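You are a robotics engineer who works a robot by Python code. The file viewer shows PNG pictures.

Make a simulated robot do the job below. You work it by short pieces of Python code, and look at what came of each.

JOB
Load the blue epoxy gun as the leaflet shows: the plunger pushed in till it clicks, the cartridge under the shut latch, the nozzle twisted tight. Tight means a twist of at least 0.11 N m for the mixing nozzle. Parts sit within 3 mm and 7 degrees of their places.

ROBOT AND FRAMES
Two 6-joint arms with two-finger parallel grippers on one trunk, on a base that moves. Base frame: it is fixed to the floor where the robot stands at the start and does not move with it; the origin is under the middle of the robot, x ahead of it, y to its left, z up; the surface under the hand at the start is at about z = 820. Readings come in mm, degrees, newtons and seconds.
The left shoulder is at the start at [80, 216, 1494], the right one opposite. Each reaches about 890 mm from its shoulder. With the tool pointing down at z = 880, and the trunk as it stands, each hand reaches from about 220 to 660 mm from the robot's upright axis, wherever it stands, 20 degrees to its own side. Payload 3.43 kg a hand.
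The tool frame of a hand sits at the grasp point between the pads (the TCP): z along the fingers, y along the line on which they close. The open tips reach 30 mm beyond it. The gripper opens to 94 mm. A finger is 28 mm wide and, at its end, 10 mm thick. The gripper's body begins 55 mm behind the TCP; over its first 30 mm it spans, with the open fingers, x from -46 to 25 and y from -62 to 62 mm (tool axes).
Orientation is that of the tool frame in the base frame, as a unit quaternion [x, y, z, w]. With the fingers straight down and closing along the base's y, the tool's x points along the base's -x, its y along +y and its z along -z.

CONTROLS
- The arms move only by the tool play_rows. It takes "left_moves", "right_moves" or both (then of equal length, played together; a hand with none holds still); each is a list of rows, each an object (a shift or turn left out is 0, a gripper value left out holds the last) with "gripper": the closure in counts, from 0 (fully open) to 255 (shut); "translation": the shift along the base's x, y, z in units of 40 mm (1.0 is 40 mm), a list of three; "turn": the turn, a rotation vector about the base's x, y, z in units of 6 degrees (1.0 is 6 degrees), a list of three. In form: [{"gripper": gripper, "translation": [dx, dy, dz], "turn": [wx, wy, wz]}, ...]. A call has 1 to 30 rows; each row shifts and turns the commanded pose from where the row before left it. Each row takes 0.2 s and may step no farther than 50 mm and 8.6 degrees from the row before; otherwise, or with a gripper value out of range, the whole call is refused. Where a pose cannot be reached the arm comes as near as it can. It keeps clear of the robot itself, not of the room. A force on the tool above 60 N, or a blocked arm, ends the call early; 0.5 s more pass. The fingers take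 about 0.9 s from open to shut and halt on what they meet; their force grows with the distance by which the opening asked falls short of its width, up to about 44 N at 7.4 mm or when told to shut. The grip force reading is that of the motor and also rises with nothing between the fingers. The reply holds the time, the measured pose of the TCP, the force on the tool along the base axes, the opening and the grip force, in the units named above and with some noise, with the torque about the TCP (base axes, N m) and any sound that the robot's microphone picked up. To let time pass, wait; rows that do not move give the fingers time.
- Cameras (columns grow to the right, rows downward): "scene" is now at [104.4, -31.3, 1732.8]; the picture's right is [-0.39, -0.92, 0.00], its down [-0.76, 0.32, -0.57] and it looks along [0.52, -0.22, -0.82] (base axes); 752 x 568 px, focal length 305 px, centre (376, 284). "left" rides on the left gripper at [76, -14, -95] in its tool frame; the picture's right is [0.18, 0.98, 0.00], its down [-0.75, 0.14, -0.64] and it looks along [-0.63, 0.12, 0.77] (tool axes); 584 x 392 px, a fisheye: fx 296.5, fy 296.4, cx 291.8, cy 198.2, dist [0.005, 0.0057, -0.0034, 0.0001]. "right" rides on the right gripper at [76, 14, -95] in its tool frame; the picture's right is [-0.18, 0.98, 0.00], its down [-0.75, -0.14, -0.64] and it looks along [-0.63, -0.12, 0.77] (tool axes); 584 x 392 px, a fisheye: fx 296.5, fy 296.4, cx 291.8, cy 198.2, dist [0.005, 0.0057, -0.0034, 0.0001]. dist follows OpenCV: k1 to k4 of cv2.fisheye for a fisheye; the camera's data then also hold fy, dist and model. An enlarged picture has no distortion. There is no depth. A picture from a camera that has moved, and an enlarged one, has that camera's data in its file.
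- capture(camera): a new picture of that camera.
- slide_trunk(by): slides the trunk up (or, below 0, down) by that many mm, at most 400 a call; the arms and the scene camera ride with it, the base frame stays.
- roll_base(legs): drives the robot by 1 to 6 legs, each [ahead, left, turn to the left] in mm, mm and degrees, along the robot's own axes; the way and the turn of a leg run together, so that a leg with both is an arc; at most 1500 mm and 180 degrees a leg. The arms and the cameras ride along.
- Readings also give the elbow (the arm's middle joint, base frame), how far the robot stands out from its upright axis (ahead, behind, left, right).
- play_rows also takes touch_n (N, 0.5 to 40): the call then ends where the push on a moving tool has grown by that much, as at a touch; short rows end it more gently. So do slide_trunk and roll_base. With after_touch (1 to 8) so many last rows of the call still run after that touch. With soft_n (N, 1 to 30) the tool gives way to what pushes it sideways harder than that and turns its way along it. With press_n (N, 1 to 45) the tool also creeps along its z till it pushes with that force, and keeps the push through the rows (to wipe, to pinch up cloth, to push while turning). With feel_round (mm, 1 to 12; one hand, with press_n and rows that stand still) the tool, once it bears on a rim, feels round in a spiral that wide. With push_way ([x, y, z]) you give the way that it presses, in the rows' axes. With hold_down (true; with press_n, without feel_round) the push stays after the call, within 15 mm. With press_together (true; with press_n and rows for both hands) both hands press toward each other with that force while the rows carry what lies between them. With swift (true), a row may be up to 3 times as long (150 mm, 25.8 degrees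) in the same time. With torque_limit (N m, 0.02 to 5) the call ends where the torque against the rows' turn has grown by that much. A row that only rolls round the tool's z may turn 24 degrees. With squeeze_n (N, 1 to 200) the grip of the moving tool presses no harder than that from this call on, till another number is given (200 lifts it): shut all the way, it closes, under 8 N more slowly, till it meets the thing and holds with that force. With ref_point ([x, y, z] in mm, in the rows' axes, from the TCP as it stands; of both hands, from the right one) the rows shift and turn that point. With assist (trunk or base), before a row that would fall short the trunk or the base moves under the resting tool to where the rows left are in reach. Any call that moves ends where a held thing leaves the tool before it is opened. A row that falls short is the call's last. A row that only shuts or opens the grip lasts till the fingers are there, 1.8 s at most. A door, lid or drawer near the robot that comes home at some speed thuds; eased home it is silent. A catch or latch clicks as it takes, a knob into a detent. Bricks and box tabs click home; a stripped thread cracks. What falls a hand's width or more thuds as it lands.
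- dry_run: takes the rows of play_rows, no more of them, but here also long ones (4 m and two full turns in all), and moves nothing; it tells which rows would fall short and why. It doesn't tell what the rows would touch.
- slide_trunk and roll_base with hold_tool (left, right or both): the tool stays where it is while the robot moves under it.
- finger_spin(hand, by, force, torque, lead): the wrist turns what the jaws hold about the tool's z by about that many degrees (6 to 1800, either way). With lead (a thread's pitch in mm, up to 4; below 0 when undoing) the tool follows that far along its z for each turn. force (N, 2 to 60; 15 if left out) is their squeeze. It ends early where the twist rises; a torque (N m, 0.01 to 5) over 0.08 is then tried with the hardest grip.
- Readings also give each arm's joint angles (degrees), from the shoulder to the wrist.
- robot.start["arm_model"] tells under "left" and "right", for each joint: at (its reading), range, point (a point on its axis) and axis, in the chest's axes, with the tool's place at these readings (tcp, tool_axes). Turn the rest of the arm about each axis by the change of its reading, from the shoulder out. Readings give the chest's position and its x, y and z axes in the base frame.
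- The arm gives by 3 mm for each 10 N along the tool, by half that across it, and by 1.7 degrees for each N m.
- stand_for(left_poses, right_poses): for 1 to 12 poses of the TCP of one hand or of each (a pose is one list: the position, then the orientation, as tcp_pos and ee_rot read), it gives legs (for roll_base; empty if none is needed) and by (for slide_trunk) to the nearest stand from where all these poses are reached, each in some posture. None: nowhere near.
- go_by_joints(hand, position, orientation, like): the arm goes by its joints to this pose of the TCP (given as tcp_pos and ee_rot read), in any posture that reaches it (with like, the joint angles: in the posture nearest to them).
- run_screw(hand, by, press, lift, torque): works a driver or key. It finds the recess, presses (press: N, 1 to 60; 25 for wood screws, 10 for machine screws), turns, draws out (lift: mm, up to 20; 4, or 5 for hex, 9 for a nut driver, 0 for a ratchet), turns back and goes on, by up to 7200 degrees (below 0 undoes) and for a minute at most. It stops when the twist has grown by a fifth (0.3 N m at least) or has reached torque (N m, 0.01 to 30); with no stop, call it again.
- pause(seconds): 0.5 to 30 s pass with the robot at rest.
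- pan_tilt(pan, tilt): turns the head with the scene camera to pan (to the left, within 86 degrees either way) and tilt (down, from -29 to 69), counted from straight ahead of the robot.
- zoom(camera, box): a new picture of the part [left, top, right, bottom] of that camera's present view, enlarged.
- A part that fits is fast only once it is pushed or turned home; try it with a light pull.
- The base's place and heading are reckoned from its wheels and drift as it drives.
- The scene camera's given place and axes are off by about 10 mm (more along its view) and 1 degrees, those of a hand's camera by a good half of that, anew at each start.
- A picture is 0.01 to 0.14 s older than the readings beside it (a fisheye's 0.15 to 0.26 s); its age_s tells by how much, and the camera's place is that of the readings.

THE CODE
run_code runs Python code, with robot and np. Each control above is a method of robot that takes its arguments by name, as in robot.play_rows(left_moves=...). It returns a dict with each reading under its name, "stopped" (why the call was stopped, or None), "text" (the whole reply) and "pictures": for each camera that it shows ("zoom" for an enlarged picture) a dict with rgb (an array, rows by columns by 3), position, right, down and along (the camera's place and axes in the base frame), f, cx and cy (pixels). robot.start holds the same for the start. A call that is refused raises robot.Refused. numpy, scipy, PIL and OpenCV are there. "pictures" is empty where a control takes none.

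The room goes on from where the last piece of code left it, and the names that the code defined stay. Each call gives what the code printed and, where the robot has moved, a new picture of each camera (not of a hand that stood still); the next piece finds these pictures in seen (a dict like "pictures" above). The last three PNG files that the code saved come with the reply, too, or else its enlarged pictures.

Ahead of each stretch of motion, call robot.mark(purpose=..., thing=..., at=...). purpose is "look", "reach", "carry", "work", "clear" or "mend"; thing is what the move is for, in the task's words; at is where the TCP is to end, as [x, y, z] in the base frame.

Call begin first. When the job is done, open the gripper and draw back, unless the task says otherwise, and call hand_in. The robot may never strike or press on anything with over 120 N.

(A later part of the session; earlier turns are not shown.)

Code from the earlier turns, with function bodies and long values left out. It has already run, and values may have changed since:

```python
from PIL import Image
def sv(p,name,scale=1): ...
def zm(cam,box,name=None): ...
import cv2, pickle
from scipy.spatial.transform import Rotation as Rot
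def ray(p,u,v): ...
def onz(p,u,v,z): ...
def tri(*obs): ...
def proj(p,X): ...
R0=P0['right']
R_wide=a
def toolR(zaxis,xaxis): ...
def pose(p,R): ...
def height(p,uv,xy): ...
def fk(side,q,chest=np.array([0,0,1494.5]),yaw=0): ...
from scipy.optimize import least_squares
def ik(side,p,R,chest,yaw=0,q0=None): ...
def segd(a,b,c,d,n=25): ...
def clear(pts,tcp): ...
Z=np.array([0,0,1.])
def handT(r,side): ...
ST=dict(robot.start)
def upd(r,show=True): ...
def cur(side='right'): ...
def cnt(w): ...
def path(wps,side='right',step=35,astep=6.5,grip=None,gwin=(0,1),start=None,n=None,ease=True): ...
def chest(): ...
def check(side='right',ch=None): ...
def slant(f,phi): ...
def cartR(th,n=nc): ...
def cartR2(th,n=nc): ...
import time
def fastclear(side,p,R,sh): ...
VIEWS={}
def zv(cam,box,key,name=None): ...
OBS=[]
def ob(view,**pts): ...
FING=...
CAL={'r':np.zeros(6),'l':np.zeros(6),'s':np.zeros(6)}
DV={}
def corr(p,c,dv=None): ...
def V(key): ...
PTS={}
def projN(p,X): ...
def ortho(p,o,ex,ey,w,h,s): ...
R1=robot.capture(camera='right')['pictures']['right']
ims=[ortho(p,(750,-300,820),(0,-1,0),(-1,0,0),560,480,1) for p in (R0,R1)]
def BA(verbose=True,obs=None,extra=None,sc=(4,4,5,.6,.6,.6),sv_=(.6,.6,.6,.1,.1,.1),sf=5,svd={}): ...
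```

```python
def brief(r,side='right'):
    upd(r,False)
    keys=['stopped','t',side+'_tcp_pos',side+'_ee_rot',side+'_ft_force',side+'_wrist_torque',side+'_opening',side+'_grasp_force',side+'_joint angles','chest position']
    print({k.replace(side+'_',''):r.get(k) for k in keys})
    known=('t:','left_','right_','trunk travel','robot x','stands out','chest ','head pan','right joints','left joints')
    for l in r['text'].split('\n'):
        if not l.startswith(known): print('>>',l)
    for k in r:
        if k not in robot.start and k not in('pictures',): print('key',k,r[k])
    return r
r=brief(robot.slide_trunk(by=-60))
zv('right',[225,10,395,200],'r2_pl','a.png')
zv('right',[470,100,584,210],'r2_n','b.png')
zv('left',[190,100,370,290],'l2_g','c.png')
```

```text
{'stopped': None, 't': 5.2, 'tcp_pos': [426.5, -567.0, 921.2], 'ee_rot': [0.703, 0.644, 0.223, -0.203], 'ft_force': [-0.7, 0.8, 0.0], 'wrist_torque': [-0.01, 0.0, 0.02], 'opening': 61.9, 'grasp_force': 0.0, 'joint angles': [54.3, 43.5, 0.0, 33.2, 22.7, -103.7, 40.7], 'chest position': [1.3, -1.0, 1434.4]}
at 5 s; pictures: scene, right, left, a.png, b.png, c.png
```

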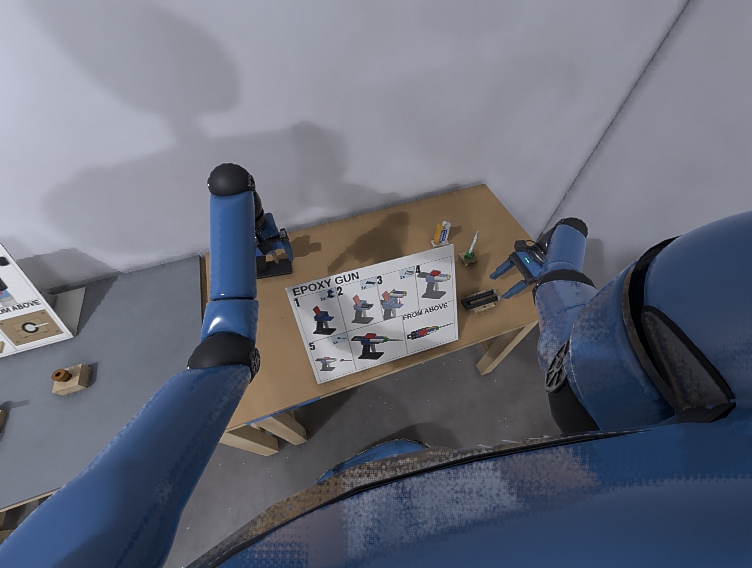

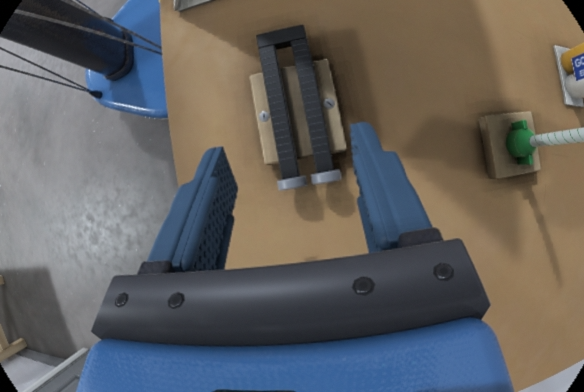

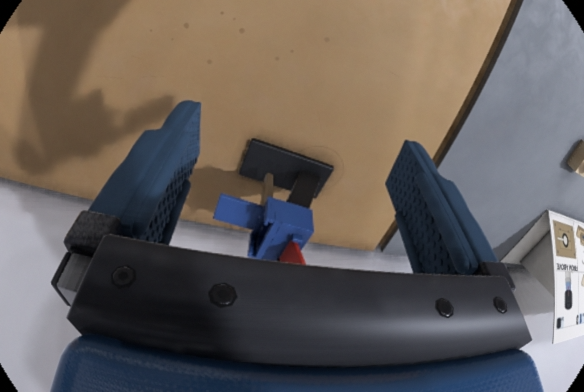

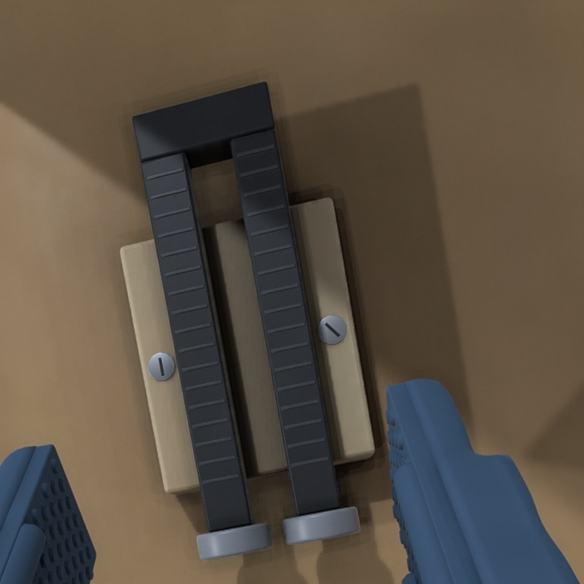

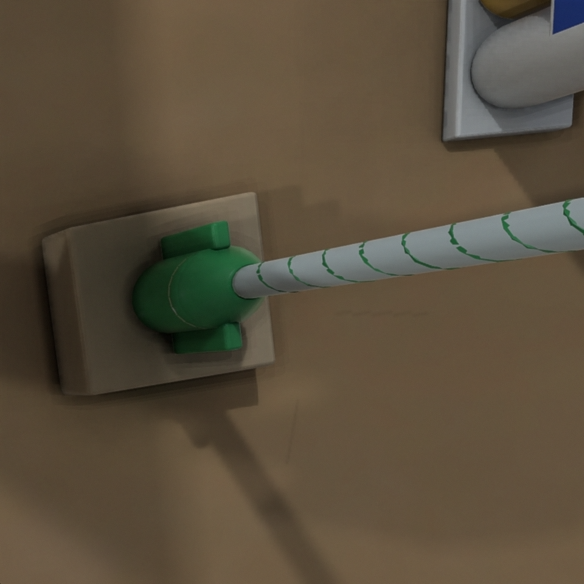

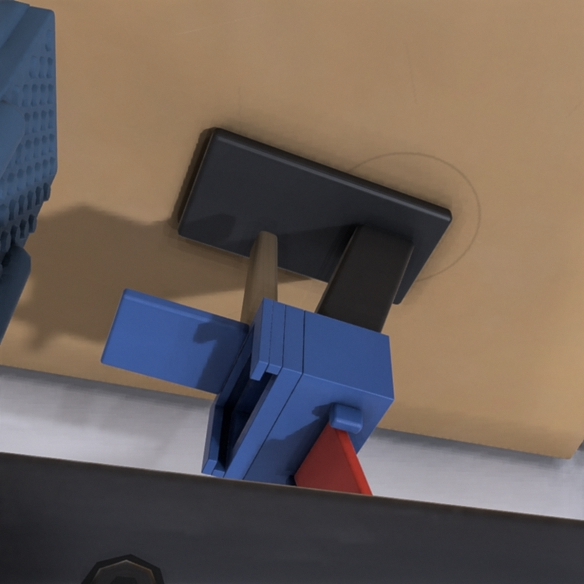

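```python
for k in ('r1_pl','r2_pl','l0_g','l2_g'):
    p=VIEWS[k];t,R=p['hand'];print(k,p['position'],t,R.inv().apply(p['position']-t))
ob('r2_pl',sn=(161,366),sf=(332,329),cnr=(134,117),cfr=(266,82),cni=(141,162),cfi=(274,128),bnp=(121,249),bfp=(331,198),bnm=(166,491),bfm=(373,452))
ob('r2_n',nnp=(67,229),nfp=(254,192),nfm=(274,361),nnm=(90,393),knm=(456,137))
ob('l0_g',g_tnr=(421,316),g_tnf=(324,286),g_bnr=(416,257),g_bnf=(327,229),g_snf=(133,208),g_sff=(109,287),g_lnb=(284,214),g_lft=(217,404),g_Bnr=(487,150),g_Bff=(189,167))
ob('l2_g',g_tnr=(394,399),g_tnf=(302,373),g_bnr=(389,336),g_bnf=(304,311),g_snf=(123,296),g_sff=(102,362),g_lnb=(264,298),g_lft=(202,472),g_Bnr=(451,217),g_Bff=(178,233))
ob('s0_g',g_tnr=(238,353),g_tnf=(313,347),g_bnr=(255,399),g_bnf=(333,388),g_sff=(460,283),g_lnb=(366,383),g_Bnr=(243,524),g_Bff=(469,400))
FING+= [('r2_pl',(14,31,30),(388,388)),('r2_pl',(14,-31,30),(52,446))]
BA(sv_=(1,1,1,.5,.5,.7))
```

```text
r1_pl [ 442.2 -561.2 1101.1] [ 428.5 -566.7  979.9] [ 75.31  13.09 -95.2 ]
r2_pl [ 442.8 -562.1 1040.6] [ 426.5 -567.   921.2] [ 73.81  16.02 -94.03]
l0_g [ 561.5   29.6 1250.7] [ 635.7   44.6 1154.7] [ 74.17 -15.15 -96.  ]
l2_g [ 560.7   29.8 1191. ] [ 636.9   43.8 1096. ] [ 76.17 -14.15 -95.  ]
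cost 53.480434820729094 cal {'r': array([ 1.47,  0.05, -2.22,  0.23, -0.19, -0.59]), 'l': array([ 0.16,  0.92, -0.18, -0.32,  0.11,  0.09]), 's': array([-2.09,  1.65,  3.24, -0.92, -0.56, -0.17])}
dv {'l0': array([ 0.14,  0.26,  0.08,  0.06, -0.  ,  0.01]), 'l2': array([-0.11, -0.24, -0.04,  0.08, -0.19, -0.  ]), 'r0': array([ 0.33,  0.22,  0.56, -0.27, -0.03, -0.51]), 'r1': array([-1.56,  0.46, -0.78,  0.04, -0.27,  1.64]), 'r2': array([ 1.19, -0.74,  0.22, -0.13,  0.26, -0.59]), 's0': array([ 0.03,  0.02, -0.06,  0.  ,  0.29,  0.38]), 's1': array([-0.02,  0.02,  0.03,  0.27, -0.01, -0.03])}
bfm [ 463.34 -551.03  830.81] [1.4, 1.6, 1.3, 1.5]
bfp [ 467.78 -481.53  829.7 ] [1.1, 0.8, 0.6, 0.9]
bnm [ 404.38 -547.4   830.32] [0.4, 1.0, 0.2, 1.2]
bnp [ 408.57 -478.11  829.77] [2.3, 0.2, 1.0, 1.9]
cfi [ 456.05 -465.73  842.73] [1.1, 1.7, 1.4, 1.0]
cfr [ 457.03 -453.56  841.16] [1.5, 0.7, 1.1, 0.3]
cni [ 420.92 -463.23  841.14] [0.7, 0.8, 0.9, 0.2]
cnr [ 421.84 -451.49  840.71] [1.2, 0.8, 0.8, 0.3]
g_Bff [825.91   1.42 837.33] [0.8, 1.0, 0.4]
g_Bnr [795.34 138.67 830.69] [0.8, 0.4, 0.7]
g_bnf [780.4   61.24 936.77] [0.7, 0.8, 1.3]
g_bnr [788.1   98.04 936.2 ] [2.1, 0.9, 2.6]
g_lft [842.12  29.88 973.98] [0.1, 0.2]
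g_lnb [776.22  44.58 937.38] [0.4, 0.4, 0.5]
g_sff [816.13 -16.45 944.77] [0.6, 0.6, 0.6]
g_snf [776.94  -8.8  946.73] [0.6, 0.7]
g_tnf [778.22  60.74 973.89] [0.5, 0.6, 1.6]
g_tnr [782.38  95.64 978.09] [0.4, 1.3, 2.3]
knm [ 691.24 -548.93  819.94] [0.4, 0.8, 0.8]
knp [ 701.5  -489.86  819.53] [1.9, 0.9]
nfm [ 624.94 -599.27  833.17] [0.5, 0.3]
nfp [ 629.08 -550.86  830.89] [1.3, 1.1, 3.8, 0.4]
nnm [ 577.65 -597.15  831.08] [0.6, 0.3, 1.2, 0.2]
nnp [ 580.72 -548.15  829.57] [1.0, 0.8, 1.6, 0.3]
ntip [ 604.22 -574.71  956.18] [0.1, 0.3]
sf [ 460.07 -515.86  832.02] [1.4, 0.3, 1.3, 0.7]
sn [ 411.81 -513.22  831.99] [1.0, 0.3, 0.9, 0.3]
fing [array([6., 5.]), array([4., 7.]), array([ 0., 13.]), array([-1.,  8.]), array([ 7., -9.]), array([-11., -11.]), array([ -8., -15.])]
at 5 s; pictures: none, as the robot has not moved
```

```python
for i in range(3):
    r=upd(robot.pause(seconds=0.5),False)
    p=robot.capture(camera='right')['pictures']['right']
    print(r['t'],r['right_tcp_pos'],r['right_ee_rot'],r['left_tcp_pos'],p['position'],p['along'],p['age_s'],r['chest position'],r['right_ft_force'],r['right_wrist_torque'])
zv('right',[225,10,395,200],'r3_pl','a.png')
zv('left',[190,100,370,290],'l3_g','c.png')
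print(VIEWS['r3_pl']['position'])
```

```text
5.8 [426.8, -567.1, 920.9] [0.703, 0.644, 0.223, -0.203] [636.1, 45.1, 1095.8] [ 443.2 -562.3 1040.3] [-0.13 -0.06 -0.99] 0.233 [1.8, -1.2, 1434.3] [0.6, 0.0, 0.8] [0.02, -0.02, -0.01]
6.3 [426.8, -567.1, 920.9] [0.703, 0.644, 0.223, -0.203] [636.1, 45.1, 1095.8] [ 443.2 -562.3 1040.3] [-0.13 -0.06 -0.99] 0.243 [1.8, -1.2, 1434.3] [0.2, -0.8, -0.7] [-0.01, 0.01, 0.03]
6.8 [426.7, -567.1, 920.9] [0.703, 0.644, 0.223, -0.203] [636.0, 45.2, 1095.9] [ 443.1 -562.2 1040.3] [-0.13 -0.06 -0.99] 0.253 [1.7, -1.1, 1434.3] [-0.8, 0.4, 0.2] [-0.01, 0.0, 0.0]
[ 443.1 -562.2 1040.3]
at 7 s; pictures: scene, a.png, c.png
```

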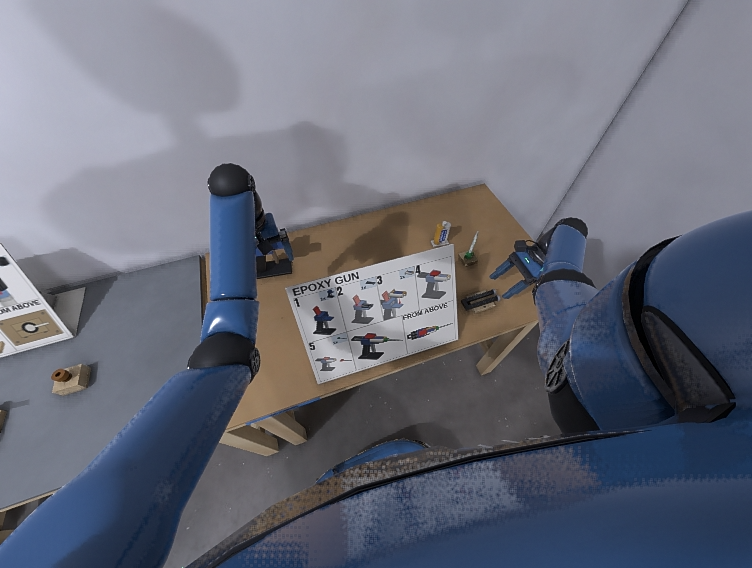

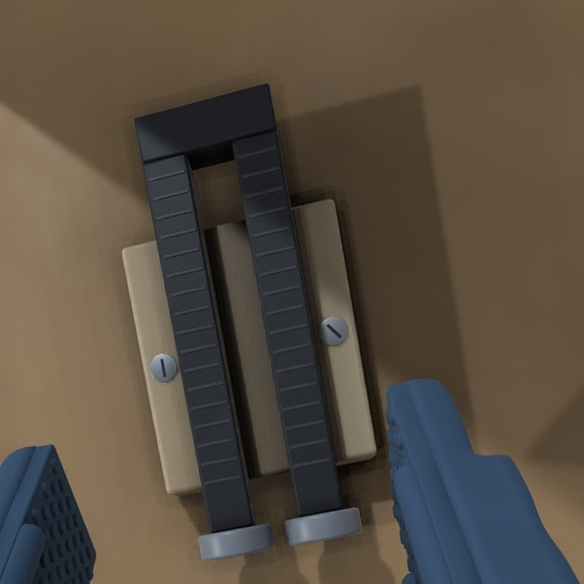

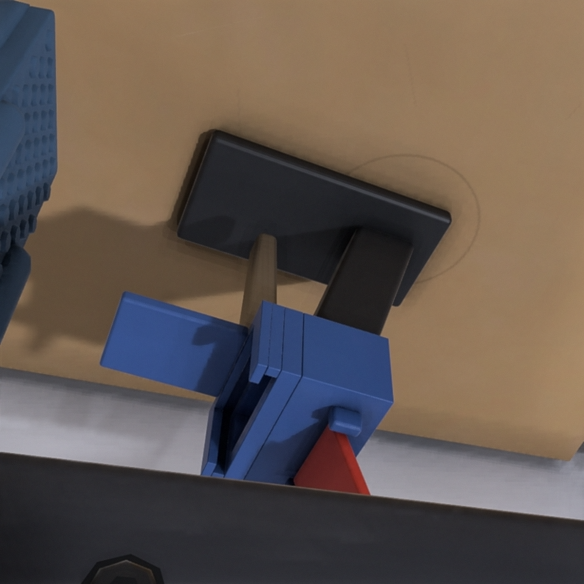

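```python
def nomM(side):
    s=1 if side=='r' else -1
    M=np.array([[-0.184*s,0.983,0],[-0.7546,-0.1413*s,-0.6408],[-0.630,-0.1178*s,0.7677]]).T
    U,_,Vt=np.linalg.svd(M);return np.array([76,14*s,-95.]),U@Vt
def toolcam(key,c=None):
    p=dict(VIEWS[key]);t,M=nomM(key[0]);p.update(position=t,right=M[:,0],down=M[:,1],along=M[:,2])
    return corr(p,CAL[key[0]] if c is None else c)
def truetool(key):
    a=V(key);b=toolcam(key)
    Ma=np.c_[a['right'],a['down'],a['along']];Mb=np.c_[b['right'],b['down'],b['along']]
    R=Ma@Mb.T;return a['position']-R@b['position'],Rot.from_matrix(R)
def BA(verbose=True,obs=None,extra=None,sc=(4,4,5,.6,.6,.6),sv_=(1,1,1,.12,.12,.12),sf=4,svd={}):
    obs=obs or OBS
    names=sorted({k for _,k,_ in obs if sum(1 for o in obs if o[1]==k)>1})
    st=sorted({v.split('_')[0] for v,_,_ in obs})
    X0=[tri(*[(V(v),*uv) for v,kk,uv in obs if kk==k])[0] for k in names]
    x0=np.r_[CAL['r'],CAL['l'],CAL['s'],np.zeros(6*len(st)),np.ravel(X0)]
    vs={o[0] for o in obs}
    def un(x):
        return {'r':x[:6],'l':x[6:12],'s':x[12:18]},{s:x[18+6*i:24+6*i] for i,s in enumerate(st)},{k:x[18+6*len(st)+3*i:][:3] for i,k in enumerate(names)}
    def res(x):
        c,dv,P=un(x);cams={v:corr(VIEWS[v],c[v[0]],dv[v.split('_')[0]]) for v in vs}
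        r=[(proj(cams[v],P[k])-uv)/1.5 for v,k,uv in obs if k in P]
        for v,X,uv in FING: r.append((proj(toolcam(v,c[v[0]]),X)-uv)/sf)
        r+=[c['r']/sc,c['l']/sc,c['s']/[7,7,12,.8,.8,.8]]
        r+=[dv[s]/np.array(svd.get(s,sv_)) for s in st]
        if extra: r.append(extra(P))
        return np.concatenate(r)
    s=least_squares(res,x0);c,dv,P=un(s.x);CAL.update(c);DV.update(dv);PTS.update(P)
    print('cost',s.cost,'cal',CAL);print('dv',dv)
    if verbose:
        for k in names: print(k,P[k],[round(float(np.linalg.norm(proj(V(v),P[k])-uv)),1) for v,kk,uv in obs if kk==k])
        print('fing',[(proj(toolcam(v),X)-uv).round(0).tolist() for v,X,uv in FING])
ob('r3_pl',sn=(163,368),sf=(334,331),cnr=(136,119),cfr=(268,84),cni=(143,164),cfi=(276,130),bnp=(123,251),bfp=(333,200),bnm=(168,493),bfm=(375,454))
SVD={'r1':(3,3,3,2,2,3),'r2':(2,2,3,.2,.2,.2),'l2':(2,2,3,.2,.2,.2)}
def ex(P):
    f=[P[k][2] for k in('bnp','bfp','bnm','bfm')];c=[P[k][2] for k in('cnr','cfr','cni','cfi')]
    return np.r_[f-np.mean(f),c-np.mean(c)]/.3
BA(svd=SVD,extra=ex)
print(truetool('r3_pl')[0],cur()[0],np.degrees((truetool('r3_pl')[1]*cur()[1].inv()).as_rotvec()))
```

```text
cost 34.08594863752641 cal {'r': array([ 2.14, -0.61, -0.31,  0.38, -0.46, -0.23]), 'l': array([-0.2 ,  1.6 , -0.06, -0.45,  0.2 ,  0.34]), 's': array([-1.77,  0.99,  6.81, -1.23, -0.81, -0.19])}
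dv {'l0': array([ 0.03,  0.11,  0.01,  0.  ,  0.02, -0.01]), 'l2': array([ 0.19, -0.42,  0.52,  0.04, -0.09,  0.01]), 'r0': array([ 0.03,  0.01,  0.41, -0.03, -0.02,  0.06]), 'r1': array([-3.55,  0.57, -2.69,  0.19, -0.79,  2.08]), 'r2': array([ 0.89, -0.71, -0.8 ,  0.06,  0.08, -0.07]), 'r3': array([ 0.04,  0.07, -0.04,  0.01,  0.  , -0.03]), 's0': array([-0.05,  0.03, -0.04, -0.02,  0.03,  0.02]), 's1': array([ 0.07,  0.  , -0.01,  0.04, -0.01, -0.01])}
bfm [ 463.5  -549.16  827.32] [1.3, 1.2, 1.5, 1.1, 0.8]
bfp [ 467.63 -479.69  827.12] [1.3, 0.9, 0.3, 0.6, 0.3]
bnm [ 404.51 -545.65  827.28] [0.6, 0.4, 0.8, 0.8, 0.2]
bnp [ 408.48 -476.51  827.15] [2.9, 0.5, 0.9, 1.6, 1.7]
cfi [ 456.14 -463.77  839.12] [1.3, 1.7, 2.8, 0.8, 1.1]
cfr [ 456.86 -451.79  838.64] [1.3, 0.6, 1.5, 0.4, 0.2]
cni [ 420.83 -461.56  838.65] [0.4, 0.8, 1.2, 0.1, 0.1]
cnr [ 421.7  -449.89  838.5 ] [0.6, 0.3, 1.8, 0.6, 0.4]
g_Bff [825.75   1.86 839.4 ] [0.7, 1.1, 0.4]
g_Bnr [795.48 138.59 833.62] [0.7, 0.7, 0.5]
g_bnf [780.32  61.14 938.91] [0.8, 0.8, 1.3]
g_bnr [787.9   97.7  938.71] [2.1, 0.9, 2.6]
g_lft [841.71  29.66 975.81] [0.2, 0.2]
g_lnb [776.15  44.57 939.41] [0.4, 0.4, 0.5]
g_sff [815.87 -16.34 946.37] [0.6, 0.5, 0.5]
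g_snf [776.52  -8.55 948.82] [0.6, 0.6]
g_tnf [777.85  60.47 976.17] [0.5, 0.7, 1.6]
g_tnr [781.96  95.1  980.6 ] [0.5, 1.4, 2.4]
knm [ 691.51 -546.67  816.84] [0.2, 0.5, 0.4]
knp [ 701.44 -487.6   817.42] [1.8, 0.8]
nfm [ 624.88 -597.14  830.11] [0.5, 0.3]
nfp [ 629.6  -548.75  827.21] [0.7, 1.0, 3.6, 0.7]
nnm [ 578.11 -595.2   827.19] [0.4, 0.6, 0.7, 0.2]
nnp [ 581.14 -546.11  825.92] [1.2, 0.8, 1.7, 0.4]
ntip [ 604.69 -573.38  952.04] [0.1, 0.2]
sf [ 460.05 -514.02  829.04] [1.5, 0.4, 1.4, 0.5, 0.2]
sn [ 411.85 -511.51  829.16] [1.1, 0.0, 1.1, 0.1, 0.3]
fing [[-1.0, -2.0], [0.0, 3.0], [1.0, 1.0], [1.0, -0.0], [-0.0, 1.0], [-2.0, -1.0], [1.0, -3.0]]
[ 428.3  -568.44  918.87] [ 426.7 -567.1  920.9] [0.01 0.22 0.09]
at 7 s; pictures: none, as the robot has not moved
```

```python
v=V('r3_pl')
A=[onz(v,*q,838.7) for q in [(136,119),(268,84),(208,532),(337,509)]]
print(A,[onz(v,*q,833) for q in [(199,537),(202,558),(360,508),(361,530)]])
rear=(A[0]+A[1])/2;fr=(A[2]+A[3])/2;fp=fr-rear;print(np.linalg.norm(fp));fp/=np.linalg.norm(fp);print(fp,np.degrees(np.arctan2(fp[1],fp[0])))
Rg=slant(fp,35)
corner=rear+fp*97;corner[2]=829.3
tg=corner-Rg.apply([-14,0,30])
tt,Rt=truetool('r3_pl');t,R=cur()
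tg_c=t+(tg-tt);Rg_c=(Rg*Rt.inv())*R
print(tg,tg_c,np.degrees((Rg_c*R.inv()).as_rotvec()))
rows=path([(tg_c+np.array([0,-2,12]),Rg_c),(tg_c,Rg_c)],step=12,grip=(62,52),gwin=(0,.5));check()
print(robot.dry_run(right_moves=rows)['text'])
```

```text
[array([ 421.78, -450.08,  838.7 ]), array([ 456.89, -451.8 ,  838.7 ]), array([ 414.86, -559.26,  838.7 ]), array([ 449.88, -561.32,  838.7 ])] [array([ 411.19, -559.95,  833.  ]), array([ 410.63, -565.84,  833.  ]), array([ 456.07, -562.48,  833.  ]), array([ 455.03, -568.36,  833.  ])]
109.57258108664959
[-0.06 -1.    0.  ] -93.64721695089128
[ 432.8  -553.47  861.9 ] [ 431.2  -552.14  863.94] [-0.1  -0.11  1.32]
0 [ 427. -567.  921.] e0 clr173 [  54.   43.    0.   35.   23. -104.   41.] elb [ 240. -439. 1194.]
1 [ 427. -566.  917.] e0 clr172 [  54.   43.    0.   33.   23. -103.   41.] elb [ 241. -440. 1195.]
2 [ 429. -563.  909.] e0 clr171 [  54.   44.    0.   30.   23. -101.   40.] elb [ 245. -442. 1199.]
3 [ 430. -560.  898.] e0 clr170 [ 53.  46.   0.  24.  22. -97.  38.] elb [ 250. -447. 1209.]
4 [ 431. -557.  887.] e1 clr170 [ 53.  51.   0.  12.  22. -91.  36.] elb [ 262. -460. 1233.]
5 [ 431. -554.  876.] e4 clr169 [ 53.  50.   0.  12.  22. -89.  35.] elb [ 261. -457. 1228.]
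6 [ 431. -553.  868.] e7 clr169 [ 53.  49.   0.  12.  22. -88.  35.] elb [ 260. -455. 1225.]
7 [ 431. -552.  864.] e8 clr169 [ 53.  49.   0.  12.  22. -87.  35.] elb [ 260. -454. 1223.]
right hand would fall short: row 4, 5, 6 (row 4: the arm is stretched; short by 3.0 mm and 0.0 degrees; the last pose is in reach with the trunk moved by -50.0 mm; with assist the robot looks for a place from which the rows are in reach)
at 7 s; pictures: scene
```

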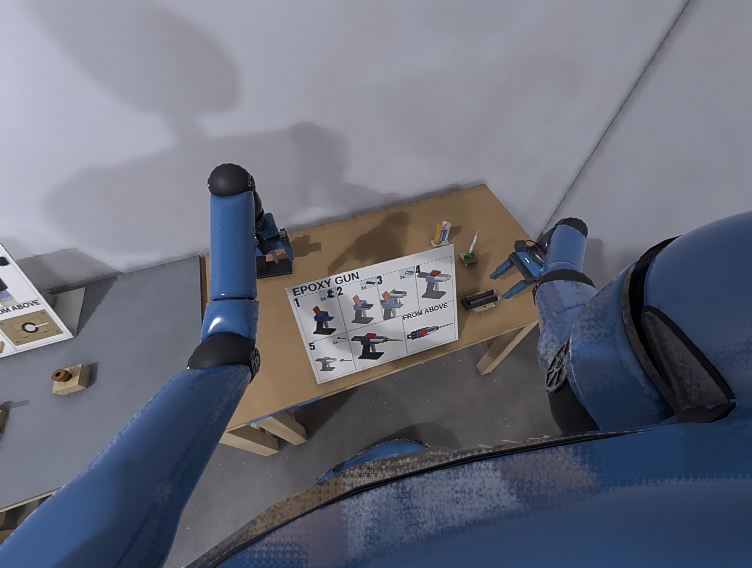

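```python
corner=rear+fp*95;corner[2]=829.3
tg=corner-Rg.apply([-14,0,30]);tg_c=t+(tg-tt)
robot.mark(purpose='reach',thing='plunger',at=[float(v) for v in tg_c])
r=brief(robot.slide_trunk(by=-35))
rows=path([(tg_c+np.array([0,-1,9]),Rg_c),(tg_c,Rg_c)],step=8,grip=(62,52),gwin=(0,.5))
d=robot.dry_run(right_moves=rows);print(d['text'])
if 'short' not in d['text']:
    r=brief(robot.play_rows(right_moves=rows,touch_n=6))
    r=brief(robot.pause(seconds=0.5))
    zv('right',[190,0,400,220],'r4_pl','a.png')
    zv('scene',[455,255,525,310],'s4_pl','b.png')
print(tg_c)
```

```text
{'stopped': None, 't': 7.9, 'tcp_pos': [427.3, -566.7, 885.0], 'ee_rot': [0.703, 0.644, 0.223, -0.203], 'ft_force': [0.8, 0.1, 0.4], 'wrist_torque': [0.01, -0.01, 0.0], 'opening': 61.9, 'grasp_force': 0.1, 'joint angles': [54.3, 43.7, 0.0, 32.8, 22.7, -103.5, 40.7], 'chest position': [-0.4, -0.0, 1399.7]}
every row is in reach
{'stopped': None, 't': 9.6, 'tcp_pos': [430.9, -550.1, 866.3], 'ee_rot': [0.697, 0.65, 0.221, -0.206], 'ft_force': [-0.2, 0.9, 5.6], 'wrist_torque': [0.01, -0.07, -0.05], 'opening': 51.8, 'grasp_force': 0.1, 'joint angles': [52.9, 43.4, 0.0, 29.5, 22.5, -100.1, 39.6], 'chest position': [-0.4, 1.0, 1399.8]}
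key right joints allow a turn about the tool's z of [130.0, -210.0]
{'stopped': None, 't': 10.2, 'tcp_pos': [430.9, -550.2, 866.3], 'ee_rot': [0.696, 0.651, 0.22, -0.207], 'ft_force': [-1.2, 0.7, 5.2], 'wrist_torque': [0.06, -0.03, 0.02], 'opening': 51.8, 'grasp_force': 0.1, 'joint angles': [52.9, 43.3, 0.0, 29.7, 22.6, -100.2, 39.6], 'chest position': [-0.1, 0.7, 1399.7]}
key left_mean force [0.19, -0.04, -0.33]
key right_mean force [-1.28, 1.33, 5.51]
[ 431.33 -550.14  863.94]
at 10 s; pictures: scene, right, left, a.png, b.png
```

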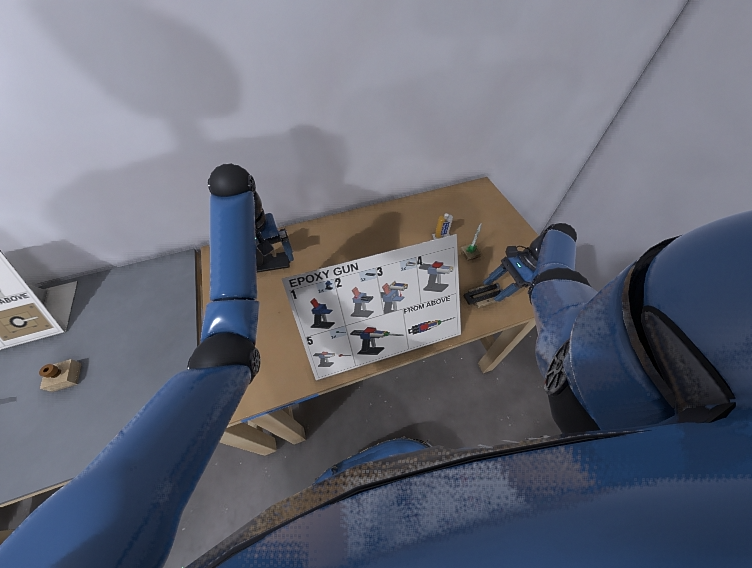

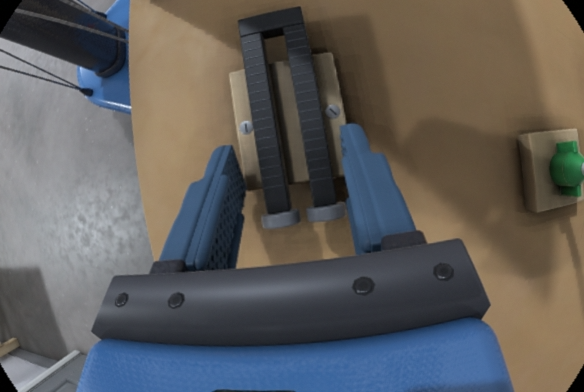

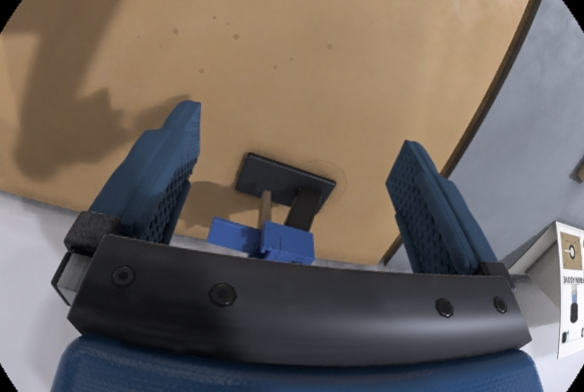

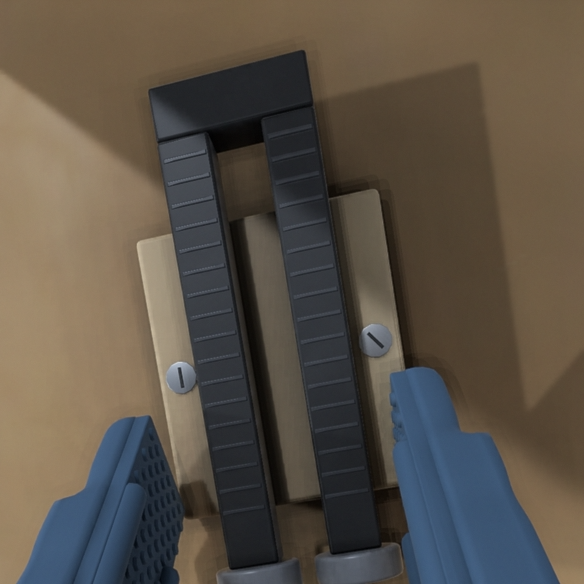

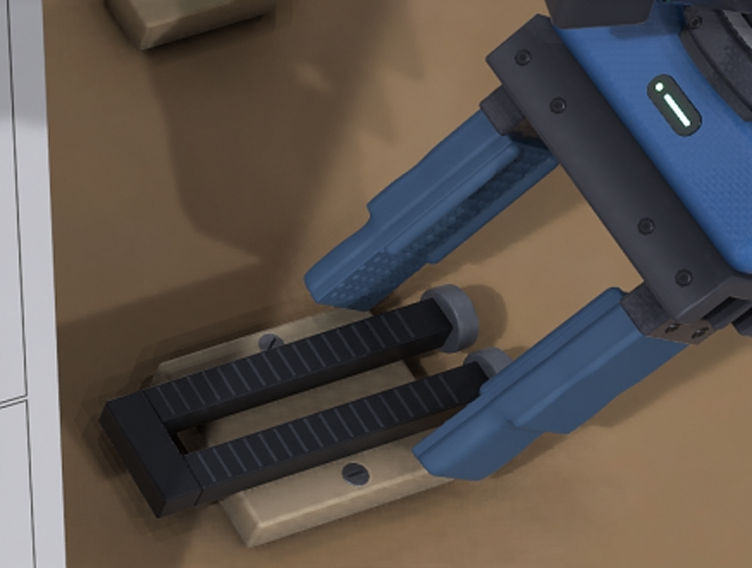

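```python
ob('r4_pl',sn=(181,377),sf=(375,340),cnr=(149,90),cfr=(305,50),cni=(159,142),cfi=(314,105),bnp=(137,241),bfp=(378,188))
FING+=[('r4_pl',(14,25.9,30),(391,374)),('r4_pl',(14,-25.9,30),(149,416))]
def BA(verbose=True,obs=None,extra=None,sc=(4,4,5,.6,.6,.6),sv_=(1.2,1.2,1.2,.12,.12,.12),sf=4,svd={}):
    obs=obs or OBS
    names=sorted({k for _,k,_ in obs if sum(1 for o in obs if o[1]==k)>1})
    st=sorted({v.split('_')[0] for v,_,_ in obs})
    X0=[tri(*[(V(v),*uv) for v,kk,uv in obs if kk==k])[0] for k in names]
    x0=np.r_[CAL['r'],CAL['l'],CAL['s'],np.zeros(6*len(st)),np.ravel(X0)]
    vs={o[0] for o in obs}
    def un(x):
        return {'r':x[:6],'l':x[6:12],'s':x[12:18]},{s:x[18+6*i:24+6*i] for i,s in enumerate(st)},{k:x[18+6*len(st)+3*i:][:3] for i,k in enumerate(names)}
    def res(x):
        c,dv,P=un(x);CAL.update(c);DV.update(dv);cams={v:V(v) for v in vs}
        r=[(proj(cams[v],P[k])-uv)/1.5 for v,k,uv in obs if k in P]
        for v,X,uv in FING: r.append((proj(toolcam(v),X)-uv)/sf)
        r+=[c['r']/sc,c['l']/sc,c['s']/[7,7,12,.8,.8,.8]]
        r+=[dv[s]/np.array(svd.get(s,sv_)) for s in st]
        if extra: r.append(extra(P))
        return np.concatenate(r)
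    s=least_squares(res,x0);c,dv,P=un(s.x);CAL.update(c);DV.update(dv);PTS.update(P)
    print('cost',s.cost,'cal',CAL);print('dv',dv)
    if verbose:
        for k in names: print(k,P[k],[round(float(np.linalg.norm(proj(V(v),P[k])-uv)),1) for v,kk,uv in obs if kk==k])
        print('fing',[(proj(toolcam(v),X)-uv).round(0).tolist() for v,X,uv in FING])
def ex2(P):
    t,R=truetool('r4_pl');zc=(t+R.apply([-14,0,30]))[2]
    return np.r_[ex(P),(np.mean([P[k][2] for k in('bnm','bfm')])-zc-0.5)/.7]
BA(svd=SVD,extra=ex2)
t4,R4=truetool('r4_pl');print(t4,cur()[0],t4+R4.apply([-14,0,30]))
zt=PTS['cnr'][2];v=V('r4_pl')
for q in [(149,90),(305,50),(231,570),(379,547)]: print(R4.inv().apply(onz(v,*q,zt)-t4))
```

```text
cost 43.070886356474375 cal {'r': array([ 2.15, -0.01, -1.32,  0.54, -0.49, -0.36]), 'l': array([-2.98, -0.74,  0.07, -0.27, -0.03,  0.31]), 's': array([ 0.2 ,  1.14, 13.65, -1.21, -0.72, -0.34])}
dv {'l0': array([-0.02, -0.  , -0.15, -0.  ,  0.03, -0.01]), 'l2': array([ 0.06, -0.75,  0.65,  0.03, -0.1 ,  0.01]), 'r0': array([ 1.45, -0.92,  0.87, -0.08, -0.07,  0.07]), 'r1': array([-4.02,  0.82, -2.78,  0.15, -0.79,  2.06]), 'r2': array([ 0.31, -0.39, -0.19,  0.04,  0.08, -0.08]), 'r3': array([-0.45,  0.35,  0.34,  0.02,  0.03, -0.04]), 'r4': array([-0.52,  0.87, -0.55,  0.06,  0.01,  0.01]), 's0': array([-0.16,  0.12,  0.03, -0.01,  0.04,  0.01]), 's1': array([ 0.2 , -0.14, -0.16,  0.03, -0.02,  0.  ])}
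bfm [ 462.6  -548.95  832.38] [1.2, 1.2, 1.6, 1.0, 0.9]
bfp [ 466.57 -480.36  832.02] [1.5, 1.2, 0.4, 0.8, 0.7, 0.5]
bnm [ 404.44 -545.61  832.29] [1.0, 0.5, 0.5, 0.8, 0.6]
bnp [ 408.19 -477.31  832.03] [3.0, 0.6, 0.5, 1.8, 1.9, 0.6]
cfi [ 455.34 -464.65  843.45] [1.3, 1.9, 2.9, 0.8, 1.1, 0.8]
cfr [ 455.99 -452.81  842.96] [1.3, 0.8, 1.5, 0.0, 0.3, 0.7]
cni [ 420.47 -462.52  842.97] [0.4, 0.4, 1.2, 0.3, 0.4, 1.1]
cnr [ 421.19 -451.01  842.83] [0.5, 0.1, 1.9, 0.5, 0.3, 1.3]
g_Bff [820.02  -3.16 842.32] [0.7, 1.2, 0.5]
g_Bnr [791.95 132.53 833.61] [0.5, 0.6, 0.4]
g_bnf [776.81  56.   938.73] [0.8, 0.9, 1.3]
g_bnr [784.12  92.19 938.71] [2.0, 0.9, 2.6]
g_lft [837.7   24.77 975.39] [0.1, 0.2]
g_lnb [772.58  39.55 939.37] [0.5, 0.4, 0.6]
g_sff [811.59 -20.87 946.8 ] [0.6, 0.6, 0.6]
g_snf [772.71 -13.09 949.1 ] [0.6, 0.7]
g_tnf [774.46  55.47 975.69] [0.6, 0.7, 1.8]
g_tnr [778.38  89.8  980.19] [0.5, 1.3, 2.3]
knm [ 687.68 -546.08  821.48] [0.1, 0.4, 0.3]
knp [ 697.61 -487.69  821.89] [1.7, 0.8]
nfm [ 622.03 -596.02  834.41] [0.5, 0.3]
nfp [ 626.5  -548.27  831.82] [0.8, 1.0, 3.7, 0.6]
nnm [ 575.46 -594.06  832.27] [0.5, 0.5, 0.7, 0.2]
nnp [ 578.62 -545.73  830.66] [1.1, 0.8, 1.4, 0.4]
ntip [ 602.56 -572.93  954.42] [0.0, 0.0]
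sf [ 459.09 -514.27  833.91] [1.4, 0.3, 1.6, 0.3, 0.3, 1.2]
sn [ 411.67 -511.88  833.82] [1.3, 0.2, 1.0, 0.2, 0.3, 1.0]
fing [[3.0, -3.0], [3.0, 1.0], [0.0, 2.0], [-0.0, -0.0], [-1.0, 2.0], [-2.0, -0.0], [3.0, -3.0], [-3.0, 0.0], [4.0, -2.0]]
[ 431.38 -551.72  865.56] [ 430.9 -550.2  866.3] [ 431.71 -545.97  832.96]
[ 68.46 -17.08  75.82]
[69.07 17.97 76.17]
[-20.09 -15.14  13.7 ]
[-19.44  19.18  14.09]
at 10 s; pictures: none, as the robot has not moved
```

```python
robot.mark(purpose='reach',thing='plunger',at=[432.5,-550.2,867.5])
def row(d=(0,0,0),w=(0,0,0),g=None):
    o={'translation':[float(v)/40 for v in d],'turn':[float(v)/6 for v in w]}
    if g is not None:o['gripper']=float(g)
    return o
r=brief(robot.play_rows(right_moves=[row((1.3,0,3.2)),row(g=255),row()]))
r=brief(robot.pause(seconds=0.5))
zv('right',[190,0,400,240],'r5_pl','a.png')
# stays of the base
def plane(p,a,b):
    o,d1=ray(p,*a);_,d2=ray(p,*b);n=np.cross(d1,d2);return n/np.linalg.norm(n),o
def line_at(pl1,pl2,z):
    A=np.array([pl1[0],pl2[0],Z]);return np.linalg.solve(A,[pl1[0]@pl1[1],pl2[0]@pl2[1],z])
col=V('r1_col') if 'r1_col' in VIEWS else None
for nm,a1,b1,a2,b2 in [('w2',(378,150),(560,0),(460,313),(185,0)),('w2b',(378,150),(535,0),(460,318),(140,0)),('w1',(262,140),(350,0),(478,438),(0,97)),('w1b',(262,140),(335,0),(478,440),(0,190))]:
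    print(nm,[line_at(plane(R_wide,a1,b1),plane(col,a2,b2),z).round(0) for z in (250,500,800)])
print([onz(col,*q,300).round(0) for q in [(400,445),(421,420),(380,462)]])
```

```text
{'stopped': None, 't': 11.4, 'tcp_pos': [432.2, -551.4, 868.1], 'ee_rot': [0.694, 0.653, 0.221, -0.207], 'ft_force': [0.0, 0.0, 0.9], 'wrist_torque': [0.02, -0.02, 0.03], 'opening': 34.6, 'grasp_force': 44.2, 'joint angles': [52.7, 43.4, 0.0, 30.0, 22.6, -100.5, 39.5], 'chest position': [-0.2, 0.1, 1400.0]}
key left_mean force [-0.26, 0.13, -0.12]
key right_mean force [-0.15, 0.51, 0.84]
key right joints allow a turn about the tool's z of [130.0, -210.0]
{'stopped': None, 't': 11.9, 'tcp_pos': [432.2, -551.4, 868.1], 'ee_rot': [0.694, 0.653, 0.221, -0.207], 'ft_force': [-0.1, 0.4, 1.3], 'wrist_torque': [0.02, -0.02, -0.01], 'opening': 34.6, 'grasp_force': 44.6, 'joint angles': [52.7, 43.4, 0.0, 30.0, 22.6, -100.5, 39.6], 'chest position': [-0.2, 0.1, 1400.0]}
key left_mean force [-0.1, 0.05, -0.25]
key right_mean force [0.37, 0.06, 0.51]
w2 [array([302., -14., 250.]), array([209.,  57., 500.]), array([ 98., 141., 800.])]
w2b [array([ 2083., -2665.,   250.]), array([118., 177., 500.]), array([-2241.,  3587.,   800.])]
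w1 [array([-1183.,  1284.,   250.]), array([-997., 1053.,  500.]), array([-773.,  776.,  800.])]
w1b [array([-648.,  516.,  250.]), array([ 527., -505.,  500.]), array([ 1937., -1730.,   800.])]
[array([-121.,  -86.,  300.]), array([-36., -32., 300.]), array([-199., -119.,  300.])]
at 12 s; pictures: scene, right, a.png
```

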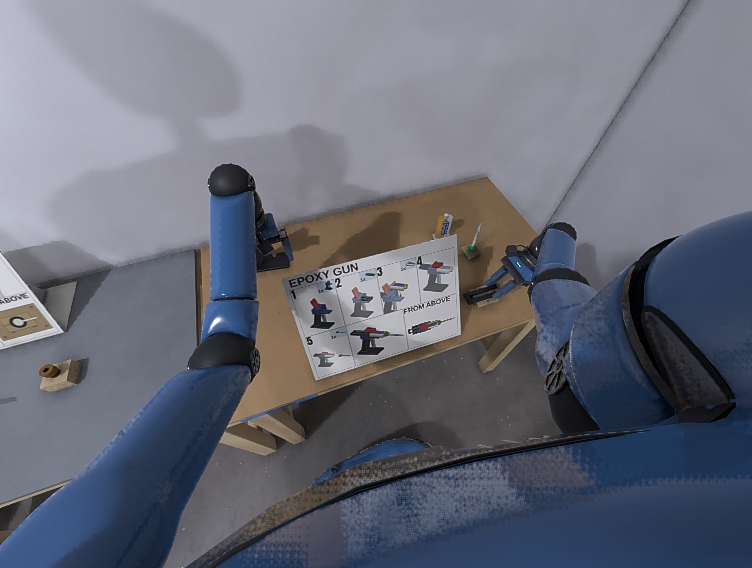

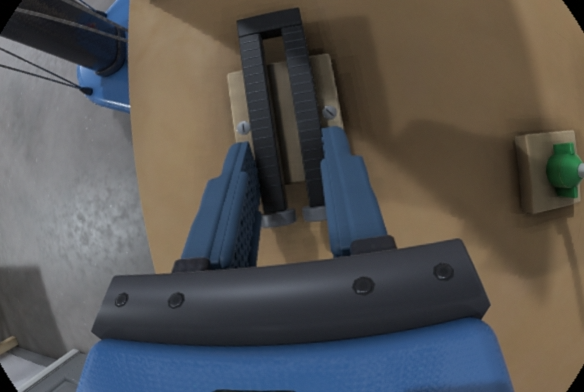

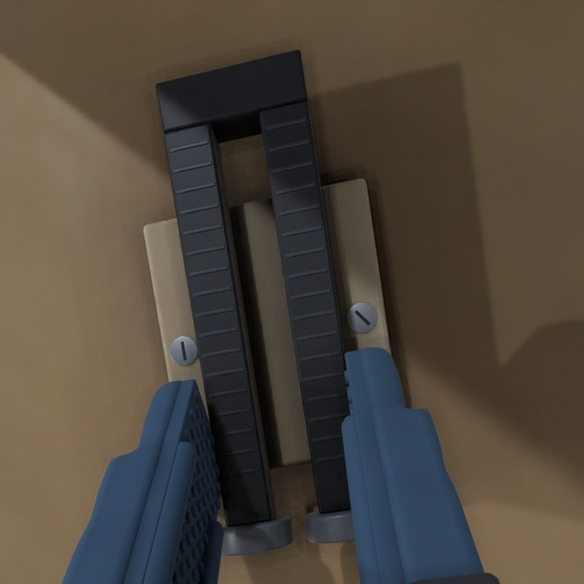

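```python
F=np.array([-0.215,-0.977,0]);F/=np.linalg.norm(F);Lf=np.cross(Z,F)
G=np.array([805,32,957.5])   # centre of the lips' front, on the axis
CB=np.array([708,-519.5,820.]);nc=np.array([-0.986,0.167,0]);NB=np.array([602,-572,832.])
def cartR(th,n=None):
    n=nc if n is None else n
    a=np.radians(th);return toolR(-n*np.cos(a)-Z*np.sin(a),n*np.sin(a)-Z*np.cos(a))
tests={'plg':(G+F*110+Z*30,slant(F,35),[-10,50,0,40,20,-80,60]),
 'plg2':(G+F*45+Z*30,slant(F,35),[-10,50,0,40,20,-80,60]),
 'push0':(G+Z*22+F*5,slant(F,0),[-10,50,0,40,0,-80,60]),
 'push80':(G+F*20,slant(F,80),[-10,50,0,40,40,-80,60]),
 'cpick':(CB+Z*75+nc*5,cartR(75),[-30,50,0,40,0,-80,0]),
 'cart':(G+F*70,slant(F,75),[-10,50,0,40,40,-80,60]),
 'npick':(NB+Z*78,toolR(-Z,[-1,0,0]),[-30,50,0,40,0,-80,0]),
 'noz':(G+F*157,slant(F,90),[-10,50,0,40,60,-80,60]),
 'noz2':(G+F*190,slant(F,90),[-10,50,0,40,60,-80,60])}
def standfrom(sx,sy,yaw):
    c,s=np.cos(np.radians(yaw)),np.sin(np.radians(yaw));return sx-(79.6*c+215.5*s),sy-(79.6*s-215.5*c)
def evalpose(p,R,q0,b,yaw,zs):
    best=(-1,0,None)
    for z in zs:
        w=p-R.apply([0,0,205]);c,s=np.cos(np.radians(yaw)),np.sin(np.radians(yaw))
        sh=np.array([b[0]+79.6*c+215.5*s,b[1]+79.6*s-215.5*c,z])
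        if np.linalg.norm(w-sh)>678:continue
        q,e,pts=ik('right',p,R,np.array([b[0],b[1],z]),yaw,q0)
        if e<.5 and abs(q[5])<112 and abs(q[0])<104:
            cl=clear(pts,p)
            if cl>best[0]:best=(cl,z,q)
    return best
t_=time.time()
for sx,yaw in ((365,45),(390,60)):
  for sy in (-400,-450,-500,-550):
    b=standfrom(sx,sy,yaw);out=[]
    for k,(p,R,q0) in tests.items():
        cl,z,q=evalpose(p,R,q0,b,yaw,(1505,1470,1430,1380,1320,1260));out.append(f'{k}:{cl:.0f}@{z}')
    print(sx,sy,np.round(b),' '.join(out))
print(time.time()-t_)
```

```text
365 -400 [ 156. -304.] plg:68@1505 plg2:93@1505 push0:190@1470 push80:52@1470 cpick:43@1505 cart:57@1505 npick:73@1505 noz:42@1505 noz2:29@1505
365 -450 [ 156. -354.] plg:82@1505 plg2:115@1505 push0:167@1380 push80:84@1470 cpick:71@1505 cart:79@1505 npick:101@1505 noz:58@1505 noz2:42@1260
365 -500 [ 156. -404.] plg:100@1505 plg2:145@1505 push0:-1@0 push80:67@1430 cpick:103@1320 cart:65@1470 npick:130@1505 noz:70@1260 noz2:80@1260
365 -550 [ 156. -454.] plg:126@1505 plg2:152@1470 push0:-1@0 push80:49@1380 cpick:140@1320 cart:62@1260 npick:159@1505 noz:103@1260 noz2:116@1260
390 -400 [ 164. -361.] plg:63@1505 plg2:87@1505 push0:204@1505 push80:86@1505 cpick:37@1505 cart:50@1505 npick:64@1505 noz:33@1505 noz2:22@1505
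390 -450 [ 164. -411.] plg:76@1505 plg2:107@1505 push0:191@1430 push80:70@1470 cpick:68@1505 cart:70@1505 npick:93@1505 noz:47@1505 noz2:46@1260
390 -500 [ 164. -461.] plg:94@1505 plg2:135@1505 push0:116@1260 push80:54@1430 cpick:103@1320 cart:97@1505 npick:126@1505 noz:78@1260 noz2:86@1260
390 -550 [ 164. -511.] plg:118@1505 plg2:171@1505 push0:-1@0 push80:103@1430 cpick:142@1320 cart:89@1470 npick:158@1505 noz:112@1260 noz2:123@1260
33.63860511779785
at 12 s; pictures: none, as the robot has not moved
```

```python
for sy in (-480,-520,-560,-600):
    b=standfrom(385,sy,55);print(sy,np.round(b))
    for k in ('noz','noz2'):
        p,R,q0=tests[k];out=[]
        for z in (1505,1470,1440,1400,1360,1320,1280):
            q,e,pts=ik('right',p,R,np.array([b[0],b[1],z]),55,q0);out.append(f'{z}:e{e:.0f} c{clear(pts,p):.0f} ez{pts[3][2]:.0f} w{q[5]:.0f}')
        print('  ',k,' | '.join(out))
W0=dict(R0);W0.update(f=136.1,cx=291.8,cy=291.8,fy=136.1,dist=None,model='')
print('wall',[onz(W0,*q,0).round(0) for q in [(85,112),(158,207),(103,84),(50,0)]])
S=V('s4_pl');sc=dict(seen['scene']);VIEWS['s5_raw']=sc;sc=V('s5_raw')
print('leg',[onz(sc,*q,0).round(0) for q in [(478,367),(484,375),(492,370),(308,440),(272,458),(545,255)]])
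a=zm('right',[0,100,200,392],'a.png');print({k:v for k,v in a.items() if k!='rgb'})
b=zm('scene',[440,200,600,390],'b.png');VIEWS['s5_leg']=b;VIEWS['r5_floor']=a
```

```text
-480 [ 163. -422.]
   noz 1505:e0 c60 ez1167 w-60 | 1470:e0 c25 ez1120 w-56 | 1440:e0 c35 ez1086 w-55 | 1400:e0 c42 ez1042 w-53 | 1360:e0 c50 ez1001 w-53 | 1320:e0 c59 ez960 w-53 | 1280:e0 c60 ez921 w-54
   noz2 1505:e0 c46 ez1157 w-62 | 1470:e0 c34 ez1115 w-60 | 1440:e0 c43 ez1081 w-58 | 1400:e0 c54 ez1039 w-57 | 1360:e0 c59 ez998 w-57 | 1320:e0 c66 ez958 w-57 | 1280:e0 c70 ez918 w-58
-520 [ 163. -462.]
   noz 1505:e0 c82 ez1182 w-58 | 1470:e0 c49 ez1128 w-52 | 1440:e0 c52 ez1091 w-50 | 1400:e0 c63 ez1047 w-48 | 1360:e0 c75 ez1005 w-48 | 1320:e0 c86 ez964 w-48 | 1280:e0 c89 ez924 w-49
   noz2 1505:e0 c67 ez1165 w-59 | 1470:e0 c57 ez1119 w-55 | 1440:e0 c68 ez1085 w-53 | 1400:e0 c76 ez1042 w-52 | 1360:e0 c84 ez1000 w-51 | 1320:e0 c94 ez960 w-51 | 1280:e0 c100 ez920 w-52
-560 [ 163. -502.]
   noz 1505:e3 c116 ez1216 w-59 | 1470:e0 c71 ez1140 w-50 | 1440:e0 c69 ez1100 w-46 | 1400:e0 c84 ez1054 w-44 | 1360:e0 c97 ez1010 w-43 | 1320:e0 c109 ez969 w-43 | 1280:e0 c115 ez930 w-44
   noz2 1505:e0 c89 ez1180 w-56 | 1470:e0 c77 ez1127 w-51 | 1440:e0 c85 ez1091 w-49 | 1400:e0 c96 ez1046 w-47 | 1360:e0 c107 ez1004 w-46 | 1320:e0 c119 ez963 w-46 | 1280:e0 c128 ez924 w-47
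-600 [ 163. -542.]
   noz 1505:e14 c117 ez1223 w-53 | 1470:e0 c94 ez1164 w-49 | 1440:e0 c85 ez1114 w-44 | 1400:e0 c100 ez1064 w-40 | 1360:e0 c113 ez1019 w-39 | 1320:e0 c125 ez977 w-39 | 1280:e0 c137 ez937 w-40
   noz2 1505:e3 c119 ez1215 w-58 | 1470:e0 c95 ez1140 w-48 | 1440:e0 c101 ez1100 w-45 | 1400:e0 c114 ez1053 w-42 | 1360:e0 c127 ez1010 w-41 | 1320:e0 c138 ez969 w-41 | 1280:e0 c148 ez929 w-43
wall [array([ -118., -1398.,     0.]), array([  300., -1368.,     0.]), array([ -167., -1225.,     0.]), array([ -351., -1229.,     0.])]
leg [array([ 400., -734.,    0.]), array([ 351., -740.,    0.]), array([ 357., -794.,    0.]), array([404., 210.,   0.]), array([394., 385.,  -0.]), array([  888., -1574.,     0.])]
{'position': array([ 446.5, -544. ,  988.5]), 'right': array([ 0.97, -0.21, -0.1 ]), 'down': array([-0.2 , -0.97,  0.09]), 'along': array([-0.12, -0.07, -0.99]), 'f': 218.2, 'cx': 467.8, 'cy': 115.8, 'age_s': 0.256}
at 12 s; pictures: a.png, b.png
```

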